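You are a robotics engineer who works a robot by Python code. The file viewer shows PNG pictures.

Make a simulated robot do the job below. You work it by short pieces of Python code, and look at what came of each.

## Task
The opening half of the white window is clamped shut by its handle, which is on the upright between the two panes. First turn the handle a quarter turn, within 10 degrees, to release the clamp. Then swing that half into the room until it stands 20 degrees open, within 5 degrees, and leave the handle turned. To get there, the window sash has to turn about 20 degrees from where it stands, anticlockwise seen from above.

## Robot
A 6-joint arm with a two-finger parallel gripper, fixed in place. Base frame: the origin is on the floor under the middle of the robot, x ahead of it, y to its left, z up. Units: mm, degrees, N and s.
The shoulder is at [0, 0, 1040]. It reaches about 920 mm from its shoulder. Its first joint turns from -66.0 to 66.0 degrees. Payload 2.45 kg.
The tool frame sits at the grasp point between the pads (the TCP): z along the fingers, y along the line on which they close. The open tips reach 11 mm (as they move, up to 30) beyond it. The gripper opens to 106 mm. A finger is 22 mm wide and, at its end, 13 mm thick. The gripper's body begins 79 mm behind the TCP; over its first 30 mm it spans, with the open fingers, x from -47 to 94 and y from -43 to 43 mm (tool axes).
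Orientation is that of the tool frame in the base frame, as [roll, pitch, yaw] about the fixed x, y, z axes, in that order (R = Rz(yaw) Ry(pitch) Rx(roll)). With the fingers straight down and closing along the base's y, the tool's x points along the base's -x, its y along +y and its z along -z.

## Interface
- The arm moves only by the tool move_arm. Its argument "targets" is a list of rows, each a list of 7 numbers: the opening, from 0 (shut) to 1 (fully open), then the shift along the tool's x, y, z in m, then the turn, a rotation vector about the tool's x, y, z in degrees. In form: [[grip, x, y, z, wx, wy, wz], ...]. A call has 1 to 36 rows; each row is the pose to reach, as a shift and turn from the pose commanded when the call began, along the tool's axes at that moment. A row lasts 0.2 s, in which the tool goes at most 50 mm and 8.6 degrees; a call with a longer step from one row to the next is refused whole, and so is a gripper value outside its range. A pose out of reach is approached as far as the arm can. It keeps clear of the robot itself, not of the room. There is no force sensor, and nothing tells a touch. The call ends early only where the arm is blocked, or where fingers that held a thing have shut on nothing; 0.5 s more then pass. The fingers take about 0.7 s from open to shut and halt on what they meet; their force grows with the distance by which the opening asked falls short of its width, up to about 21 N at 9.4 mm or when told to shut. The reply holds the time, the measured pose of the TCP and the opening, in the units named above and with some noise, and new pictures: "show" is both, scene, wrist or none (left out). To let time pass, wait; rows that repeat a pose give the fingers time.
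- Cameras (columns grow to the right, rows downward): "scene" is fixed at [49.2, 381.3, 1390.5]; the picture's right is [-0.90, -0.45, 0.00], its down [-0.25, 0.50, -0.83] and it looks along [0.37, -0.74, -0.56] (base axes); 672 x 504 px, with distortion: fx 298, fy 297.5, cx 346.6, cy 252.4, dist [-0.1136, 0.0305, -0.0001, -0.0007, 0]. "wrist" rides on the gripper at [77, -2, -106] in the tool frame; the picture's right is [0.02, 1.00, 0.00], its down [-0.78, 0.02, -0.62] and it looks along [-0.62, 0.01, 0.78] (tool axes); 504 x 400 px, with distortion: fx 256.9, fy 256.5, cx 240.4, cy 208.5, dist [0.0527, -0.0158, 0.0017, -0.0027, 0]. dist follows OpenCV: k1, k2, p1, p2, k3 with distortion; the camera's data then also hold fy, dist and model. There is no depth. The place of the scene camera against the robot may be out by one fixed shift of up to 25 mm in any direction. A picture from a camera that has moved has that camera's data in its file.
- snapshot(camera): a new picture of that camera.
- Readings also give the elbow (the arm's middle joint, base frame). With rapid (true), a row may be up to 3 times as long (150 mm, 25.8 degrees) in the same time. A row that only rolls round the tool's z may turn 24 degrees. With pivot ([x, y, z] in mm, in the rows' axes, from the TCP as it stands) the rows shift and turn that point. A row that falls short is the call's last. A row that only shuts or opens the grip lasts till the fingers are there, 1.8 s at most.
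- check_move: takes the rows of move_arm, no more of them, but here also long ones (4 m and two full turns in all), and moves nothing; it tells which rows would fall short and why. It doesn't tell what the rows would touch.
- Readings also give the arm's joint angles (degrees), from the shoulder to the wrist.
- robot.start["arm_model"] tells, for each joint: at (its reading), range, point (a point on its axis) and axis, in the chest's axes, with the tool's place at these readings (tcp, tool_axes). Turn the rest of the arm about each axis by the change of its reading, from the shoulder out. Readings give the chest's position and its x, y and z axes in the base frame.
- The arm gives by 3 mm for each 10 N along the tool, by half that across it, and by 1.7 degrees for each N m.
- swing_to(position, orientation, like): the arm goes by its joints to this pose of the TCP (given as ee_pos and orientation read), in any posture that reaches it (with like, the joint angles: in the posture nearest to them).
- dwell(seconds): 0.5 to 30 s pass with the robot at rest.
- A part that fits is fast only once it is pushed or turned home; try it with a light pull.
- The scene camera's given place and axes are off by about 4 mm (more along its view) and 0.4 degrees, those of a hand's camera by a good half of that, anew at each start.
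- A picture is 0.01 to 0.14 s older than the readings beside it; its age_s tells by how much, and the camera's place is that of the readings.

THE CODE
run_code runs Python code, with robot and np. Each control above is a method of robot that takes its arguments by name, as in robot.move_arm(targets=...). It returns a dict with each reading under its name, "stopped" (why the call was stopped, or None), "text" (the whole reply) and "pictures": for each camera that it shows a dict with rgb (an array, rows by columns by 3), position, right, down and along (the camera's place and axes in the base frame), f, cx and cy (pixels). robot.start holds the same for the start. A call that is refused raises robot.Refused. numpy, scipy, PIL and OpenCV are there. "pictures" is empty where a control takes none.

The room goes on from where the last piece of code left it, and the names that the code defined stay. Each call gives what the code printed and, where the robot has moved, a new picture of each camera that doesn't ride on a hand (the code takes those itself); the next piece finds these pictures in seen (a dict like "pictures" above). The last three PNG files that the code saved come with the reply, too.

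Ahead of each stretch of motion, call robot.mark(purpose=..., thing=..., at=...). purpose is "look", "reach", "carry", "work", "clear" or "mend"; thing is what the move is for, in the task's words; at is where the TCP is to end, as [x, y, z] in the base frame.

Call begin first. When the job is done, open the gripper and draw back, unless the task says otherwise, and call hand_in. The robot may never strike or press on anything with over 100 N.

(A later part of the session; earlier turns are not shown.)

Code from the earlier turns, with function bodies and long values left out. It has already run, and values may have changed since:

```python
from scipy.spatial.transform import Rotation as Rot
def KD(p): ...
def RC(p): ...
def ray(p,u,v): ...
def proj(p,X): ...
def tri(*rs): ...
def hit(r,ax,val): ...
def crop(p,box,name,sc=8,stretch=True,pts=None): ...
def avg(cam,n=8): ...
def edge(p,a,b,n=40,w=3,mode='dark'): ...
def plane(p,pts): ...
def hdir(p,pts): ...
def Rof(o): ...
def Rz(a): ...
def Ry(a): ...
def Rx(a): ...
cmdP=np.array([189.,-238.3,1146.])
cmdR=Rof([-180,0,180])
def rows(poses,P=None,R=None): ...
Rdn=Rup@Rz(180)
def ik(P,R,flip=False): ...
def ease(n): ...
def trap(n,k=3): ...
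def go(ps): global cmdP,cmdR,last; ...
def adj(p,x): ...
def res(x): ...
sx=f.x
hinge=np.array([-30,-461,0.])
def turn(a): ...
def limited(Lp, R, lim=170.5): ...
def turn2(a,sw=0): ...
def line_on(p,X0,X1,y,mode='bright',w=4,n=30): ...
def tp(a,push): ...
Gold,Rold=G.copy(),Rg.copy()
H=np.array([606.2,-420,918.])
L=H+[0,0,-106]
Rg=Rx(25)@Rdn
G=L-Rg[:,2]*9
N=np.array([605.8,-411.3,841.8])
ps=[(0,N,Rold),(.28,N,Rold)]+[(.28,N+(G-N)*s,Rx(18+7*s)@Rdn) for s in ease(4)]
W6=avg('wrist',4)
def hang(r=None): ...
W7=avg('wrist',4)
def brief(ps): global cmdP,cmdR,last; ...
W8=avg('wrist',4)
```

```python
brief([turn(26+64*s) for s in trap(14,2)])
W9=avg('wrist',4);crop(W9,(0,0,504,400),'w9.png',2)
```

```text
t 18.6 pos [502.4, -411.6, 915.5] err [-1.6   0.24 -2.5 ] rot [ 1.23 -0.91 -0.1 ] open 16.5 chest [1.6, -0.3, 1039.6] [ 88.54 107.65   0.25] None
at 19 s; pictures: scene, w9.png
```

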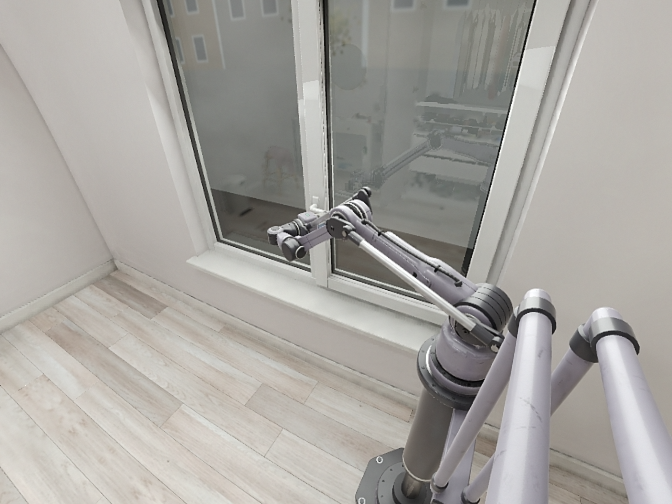

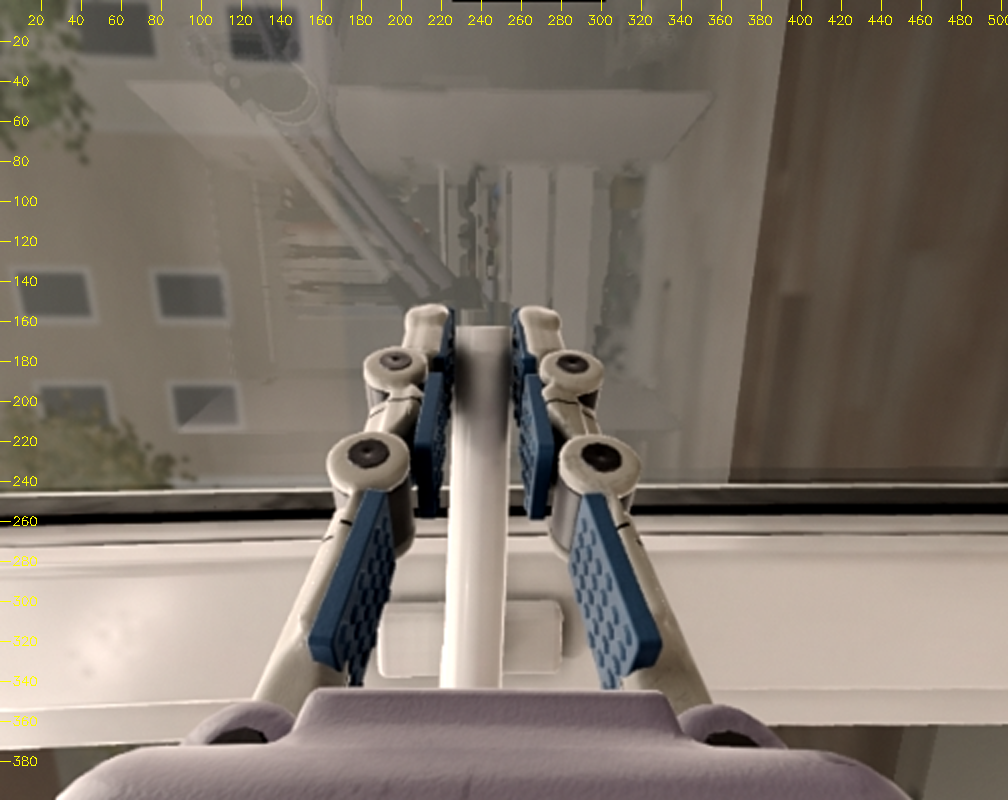

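```python
S9=avg('scene',4)
_,G2,R2=turn(90)
Lc=np.array(last['ee_pos'])+Rof(last['orientation'])[:,2]*9
def swing(a,g=0): return (g,hinge+Rz(a)@(G2-hinge),Rz(a)@R2)
def sang():
    p=np.array(last['ee_pos'])+Rof(last['orientation'])[:,2]*9-hinge;q=Lc-hinge
    return np.array([np.degrees(np.arctan2(p[1],p[0])-np.arctan2(q[1],q[0])),np.hypot(*p[:2])-np.hypot(*q[:2])])
robot.mark(purpose='work',thing='window sash',at=[float(x) for x in swing(20)[1]])
brief([swing(a) for a in (.4,1.0)]);print(sang())
W10=avg('wrist',4);crop(W10,(0,0,504,400),'w10.png',2)
```

```text
t 19.4 pos [501.7, -402.7, 916.0] err [-1.36 -0.17 -2.  ] rot [ 1.01 -0.67 -0.1 ] open 16.5 chest [1.6, -0.3, 1039.6] [ 88.84 108.2    9.09] None
[0.96 0.2 ]
at 19 s; pictures: scene, w10.png
```

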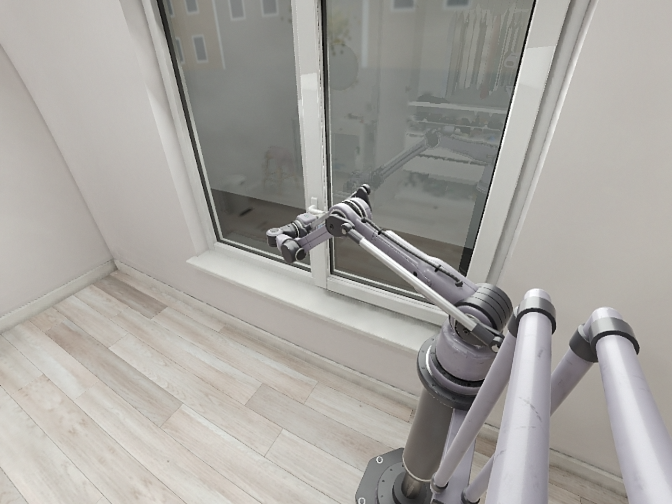

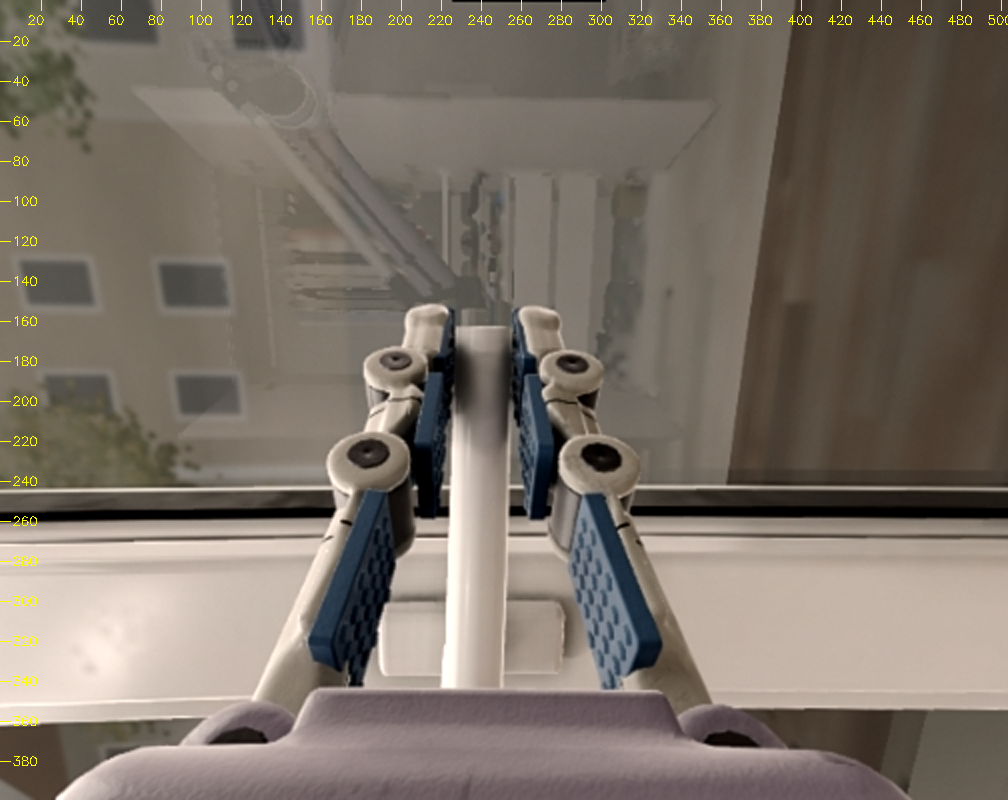

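```python
brief([swing(1+19*s) for s in trap(17,3)]);print(sang())
W11=avg('wrist',4);crop(W11,(0,0,504,400),'w11.png',2)
S11=adj(avg('scene',6),sx)
def sashpts(a): return [hinge+Rz(a)@(np.array(X)-hinge) for X in [[x,-461,517] for x in range(100,640,60)]+[[637,-461,z] for z in range(517,1500,100)]]
crop(S11,(200,0,560,380),'s11.png',3,pts=proj(S11,sashpts(20)))
```

```text
t 23.2 pos [453.3, -232.4, 916.0] err [-1.69 -0.23 -2.  ] rot [ 1.1 -0.1 -0.3] open 16.5 chest [1.5, -0.3, 1039.6] [ 89.19 153.75 178.64] None
[20.01 -0.08]
at 23 s; pictures: scene, w11.png, s11.png
```

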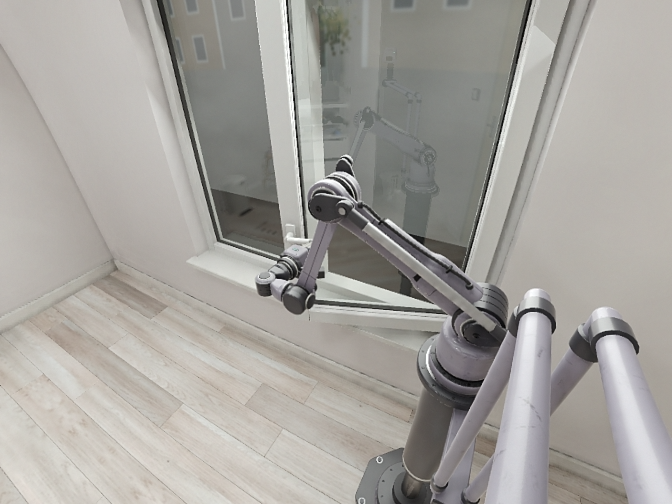

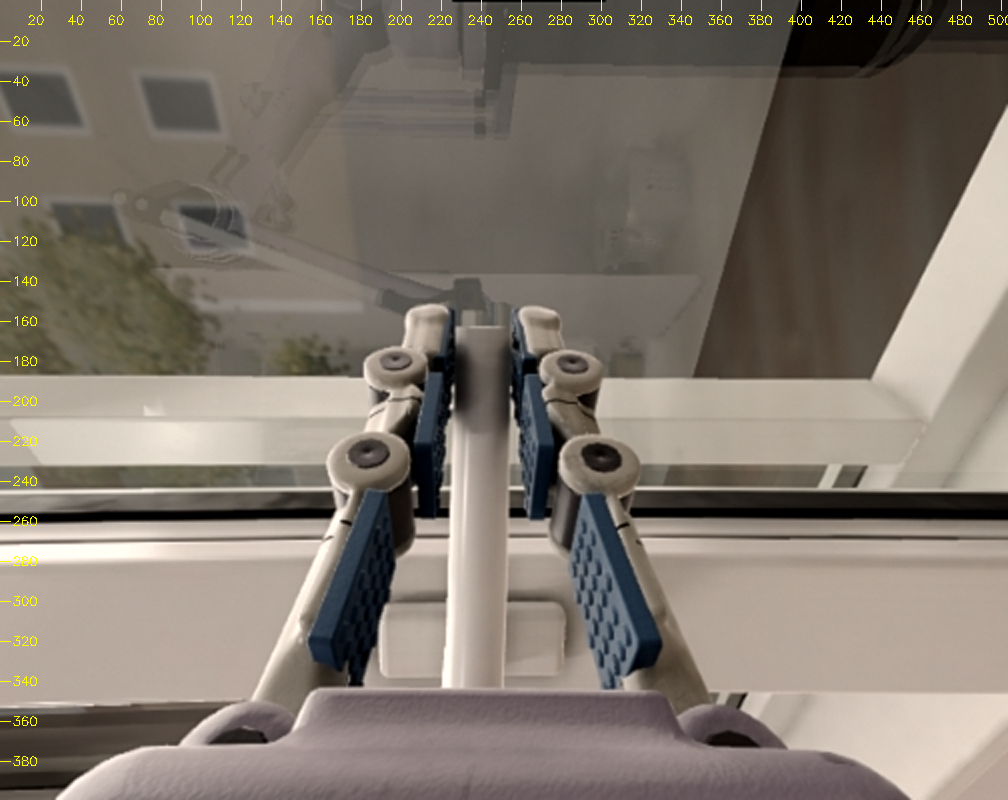

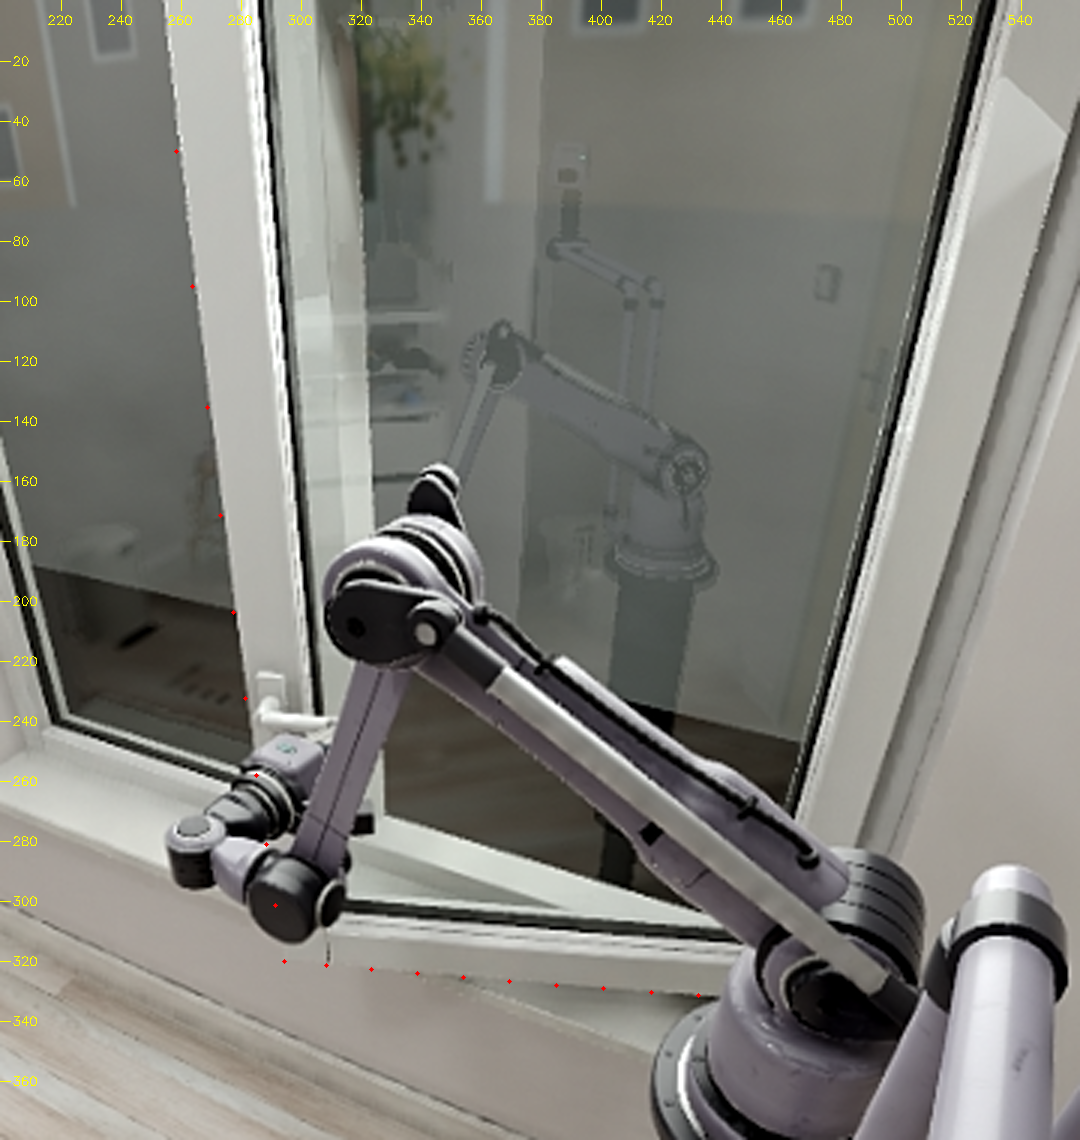

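```python
print('sash',hdir(S11,edge(S11,(318,302),(438,312))),'fixed',hdir(S11,edge(S11,(222,242),(272,258.5))))
_,G3,R3=swing(20)
E=G3-R3[:,2]*110
ps=[(.4,G3,R3)]+[(min(1,.4+.6*s),G3+(E-G3)*s,R3) for s in trap(7,2)]
t=robot.check_move(targets=rows(ps))['text'];print(t,ik(E,R3))
assert 'every row' in t
robot.mark(purpose='clear',thing='window handle',at=[float(x) for x in E])
go(ps)
import time;time.sleep(2.5)
W12=avg('wrist',4);S12=adj(avg('scene',6),sx)
print('sash',hdir(S12,edge(S12,(330,303),(430,311.3))))
hp=[hinge+Rz(20)@(H+[-d,0,0]-hinge) for d in(0,40,80,120)]
crop(W12,(0,0,504,400),'w12.png',2,pts=proj(W12,hp))
crop(S12,(200,0,560,380),'s12.png',3,pts=proj(S12,sashpts(20)+hp))
```

```text
sash (np.float64(19.683422923160037), np.float64(0.20350009361960952)) fixed (np.float64(-0.46154789104338656), np.float64(0.13392310822524361))
every row is in reach [-11.96  63.08 156.07 -90.   106.96   0.  ]
time: 25.4
ee_pos: [463.2, -122.1, 917.8]
orientation: [-89.7, 0.0, 175.0]
opening: 105.9
joint angles: [-12.0, 63.2, 0.0, 156.2, -90.3, 107.0, -0.1]
elbow: [273.3, 56.1, 1180.4]
joints allow a turn about the tool's z of: [170.0, -170.0]
chest position: [1.4, -0.1, 1039.6]
chest axes: [[1.0, 0.0, 0.0], [0.0, 1.0, 0.0], [0.0, 0.0, 1.0]] | stopped: None
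err [-1.37  0.49 -0.2 ] [-0.3   0.03 -0.  ]
sash (np.float64(19.732415653516), np.float64(0.17962021976969936))
at 25 s; pictures: scene, w12.png, s12.png
```

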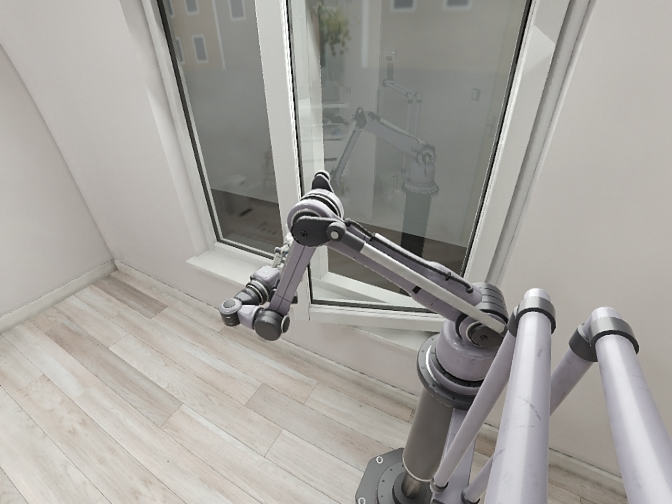

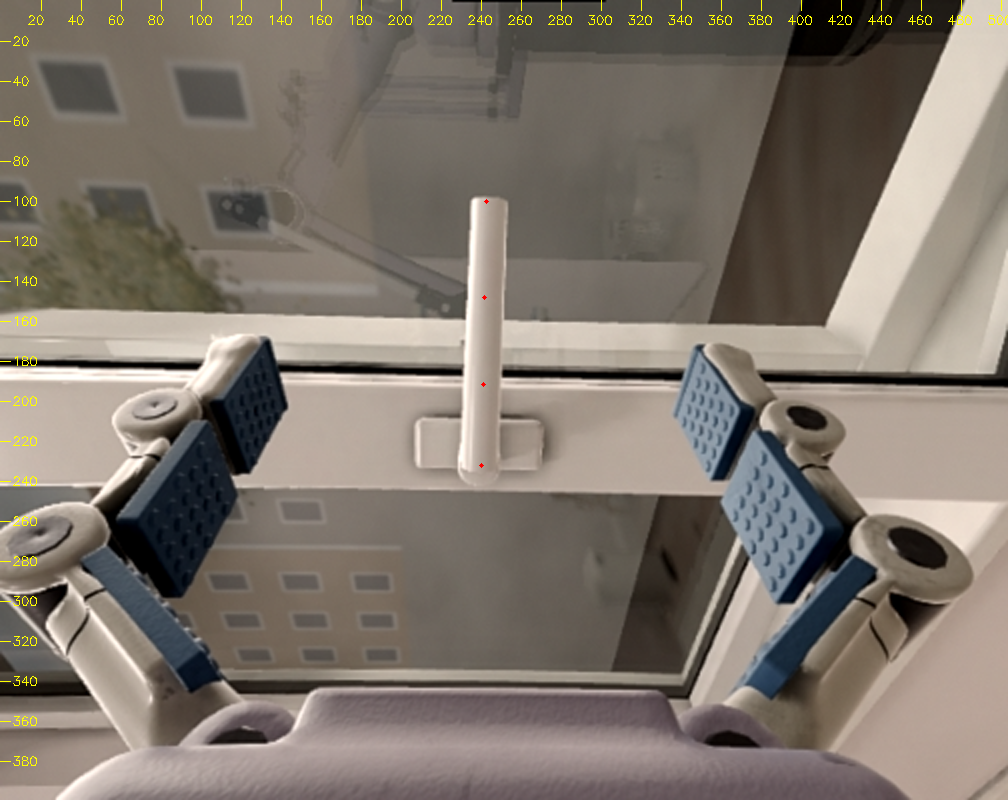

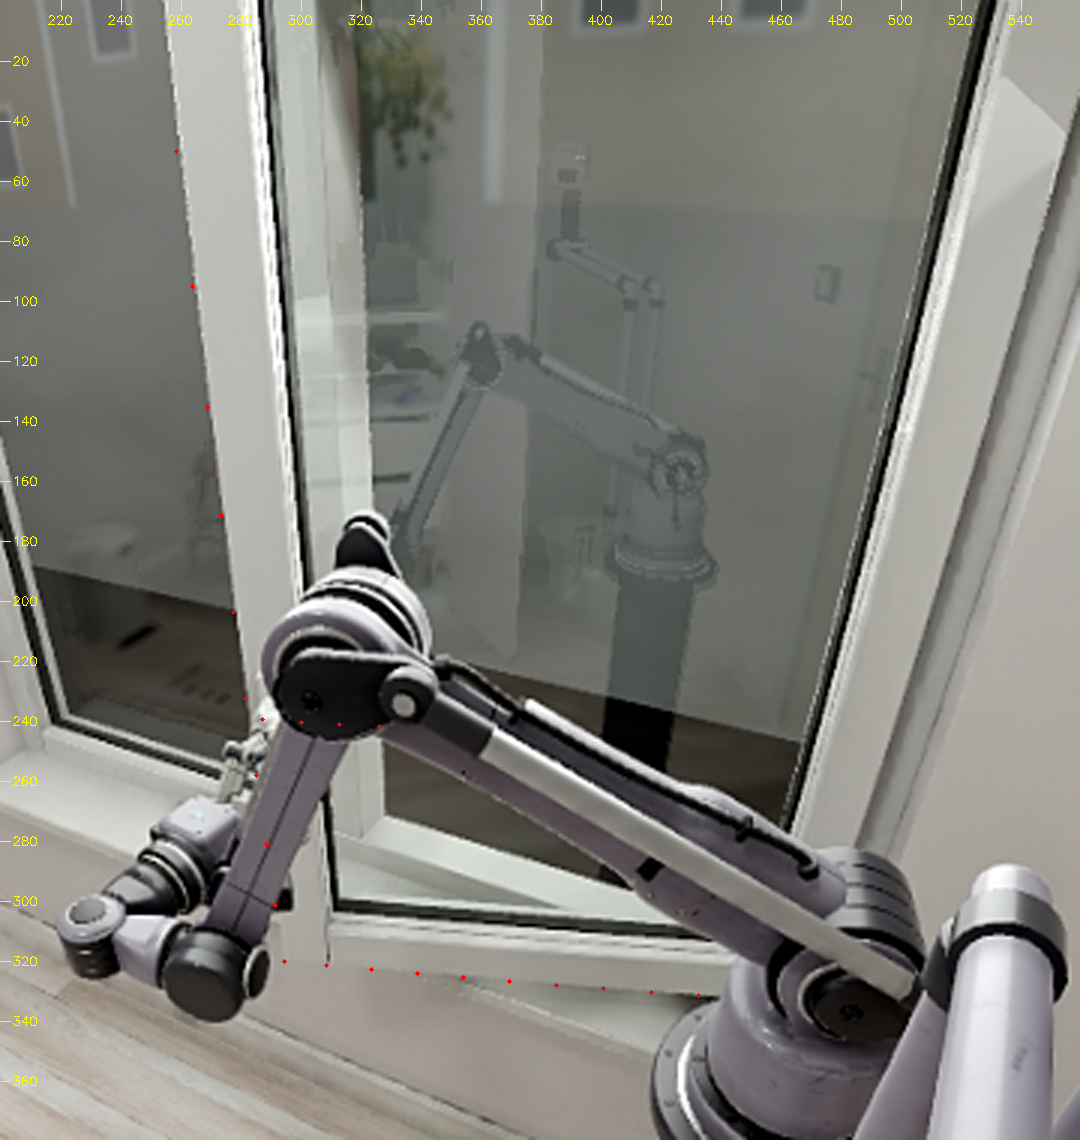

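Request:
hand_in()

```text
Handed in.
```

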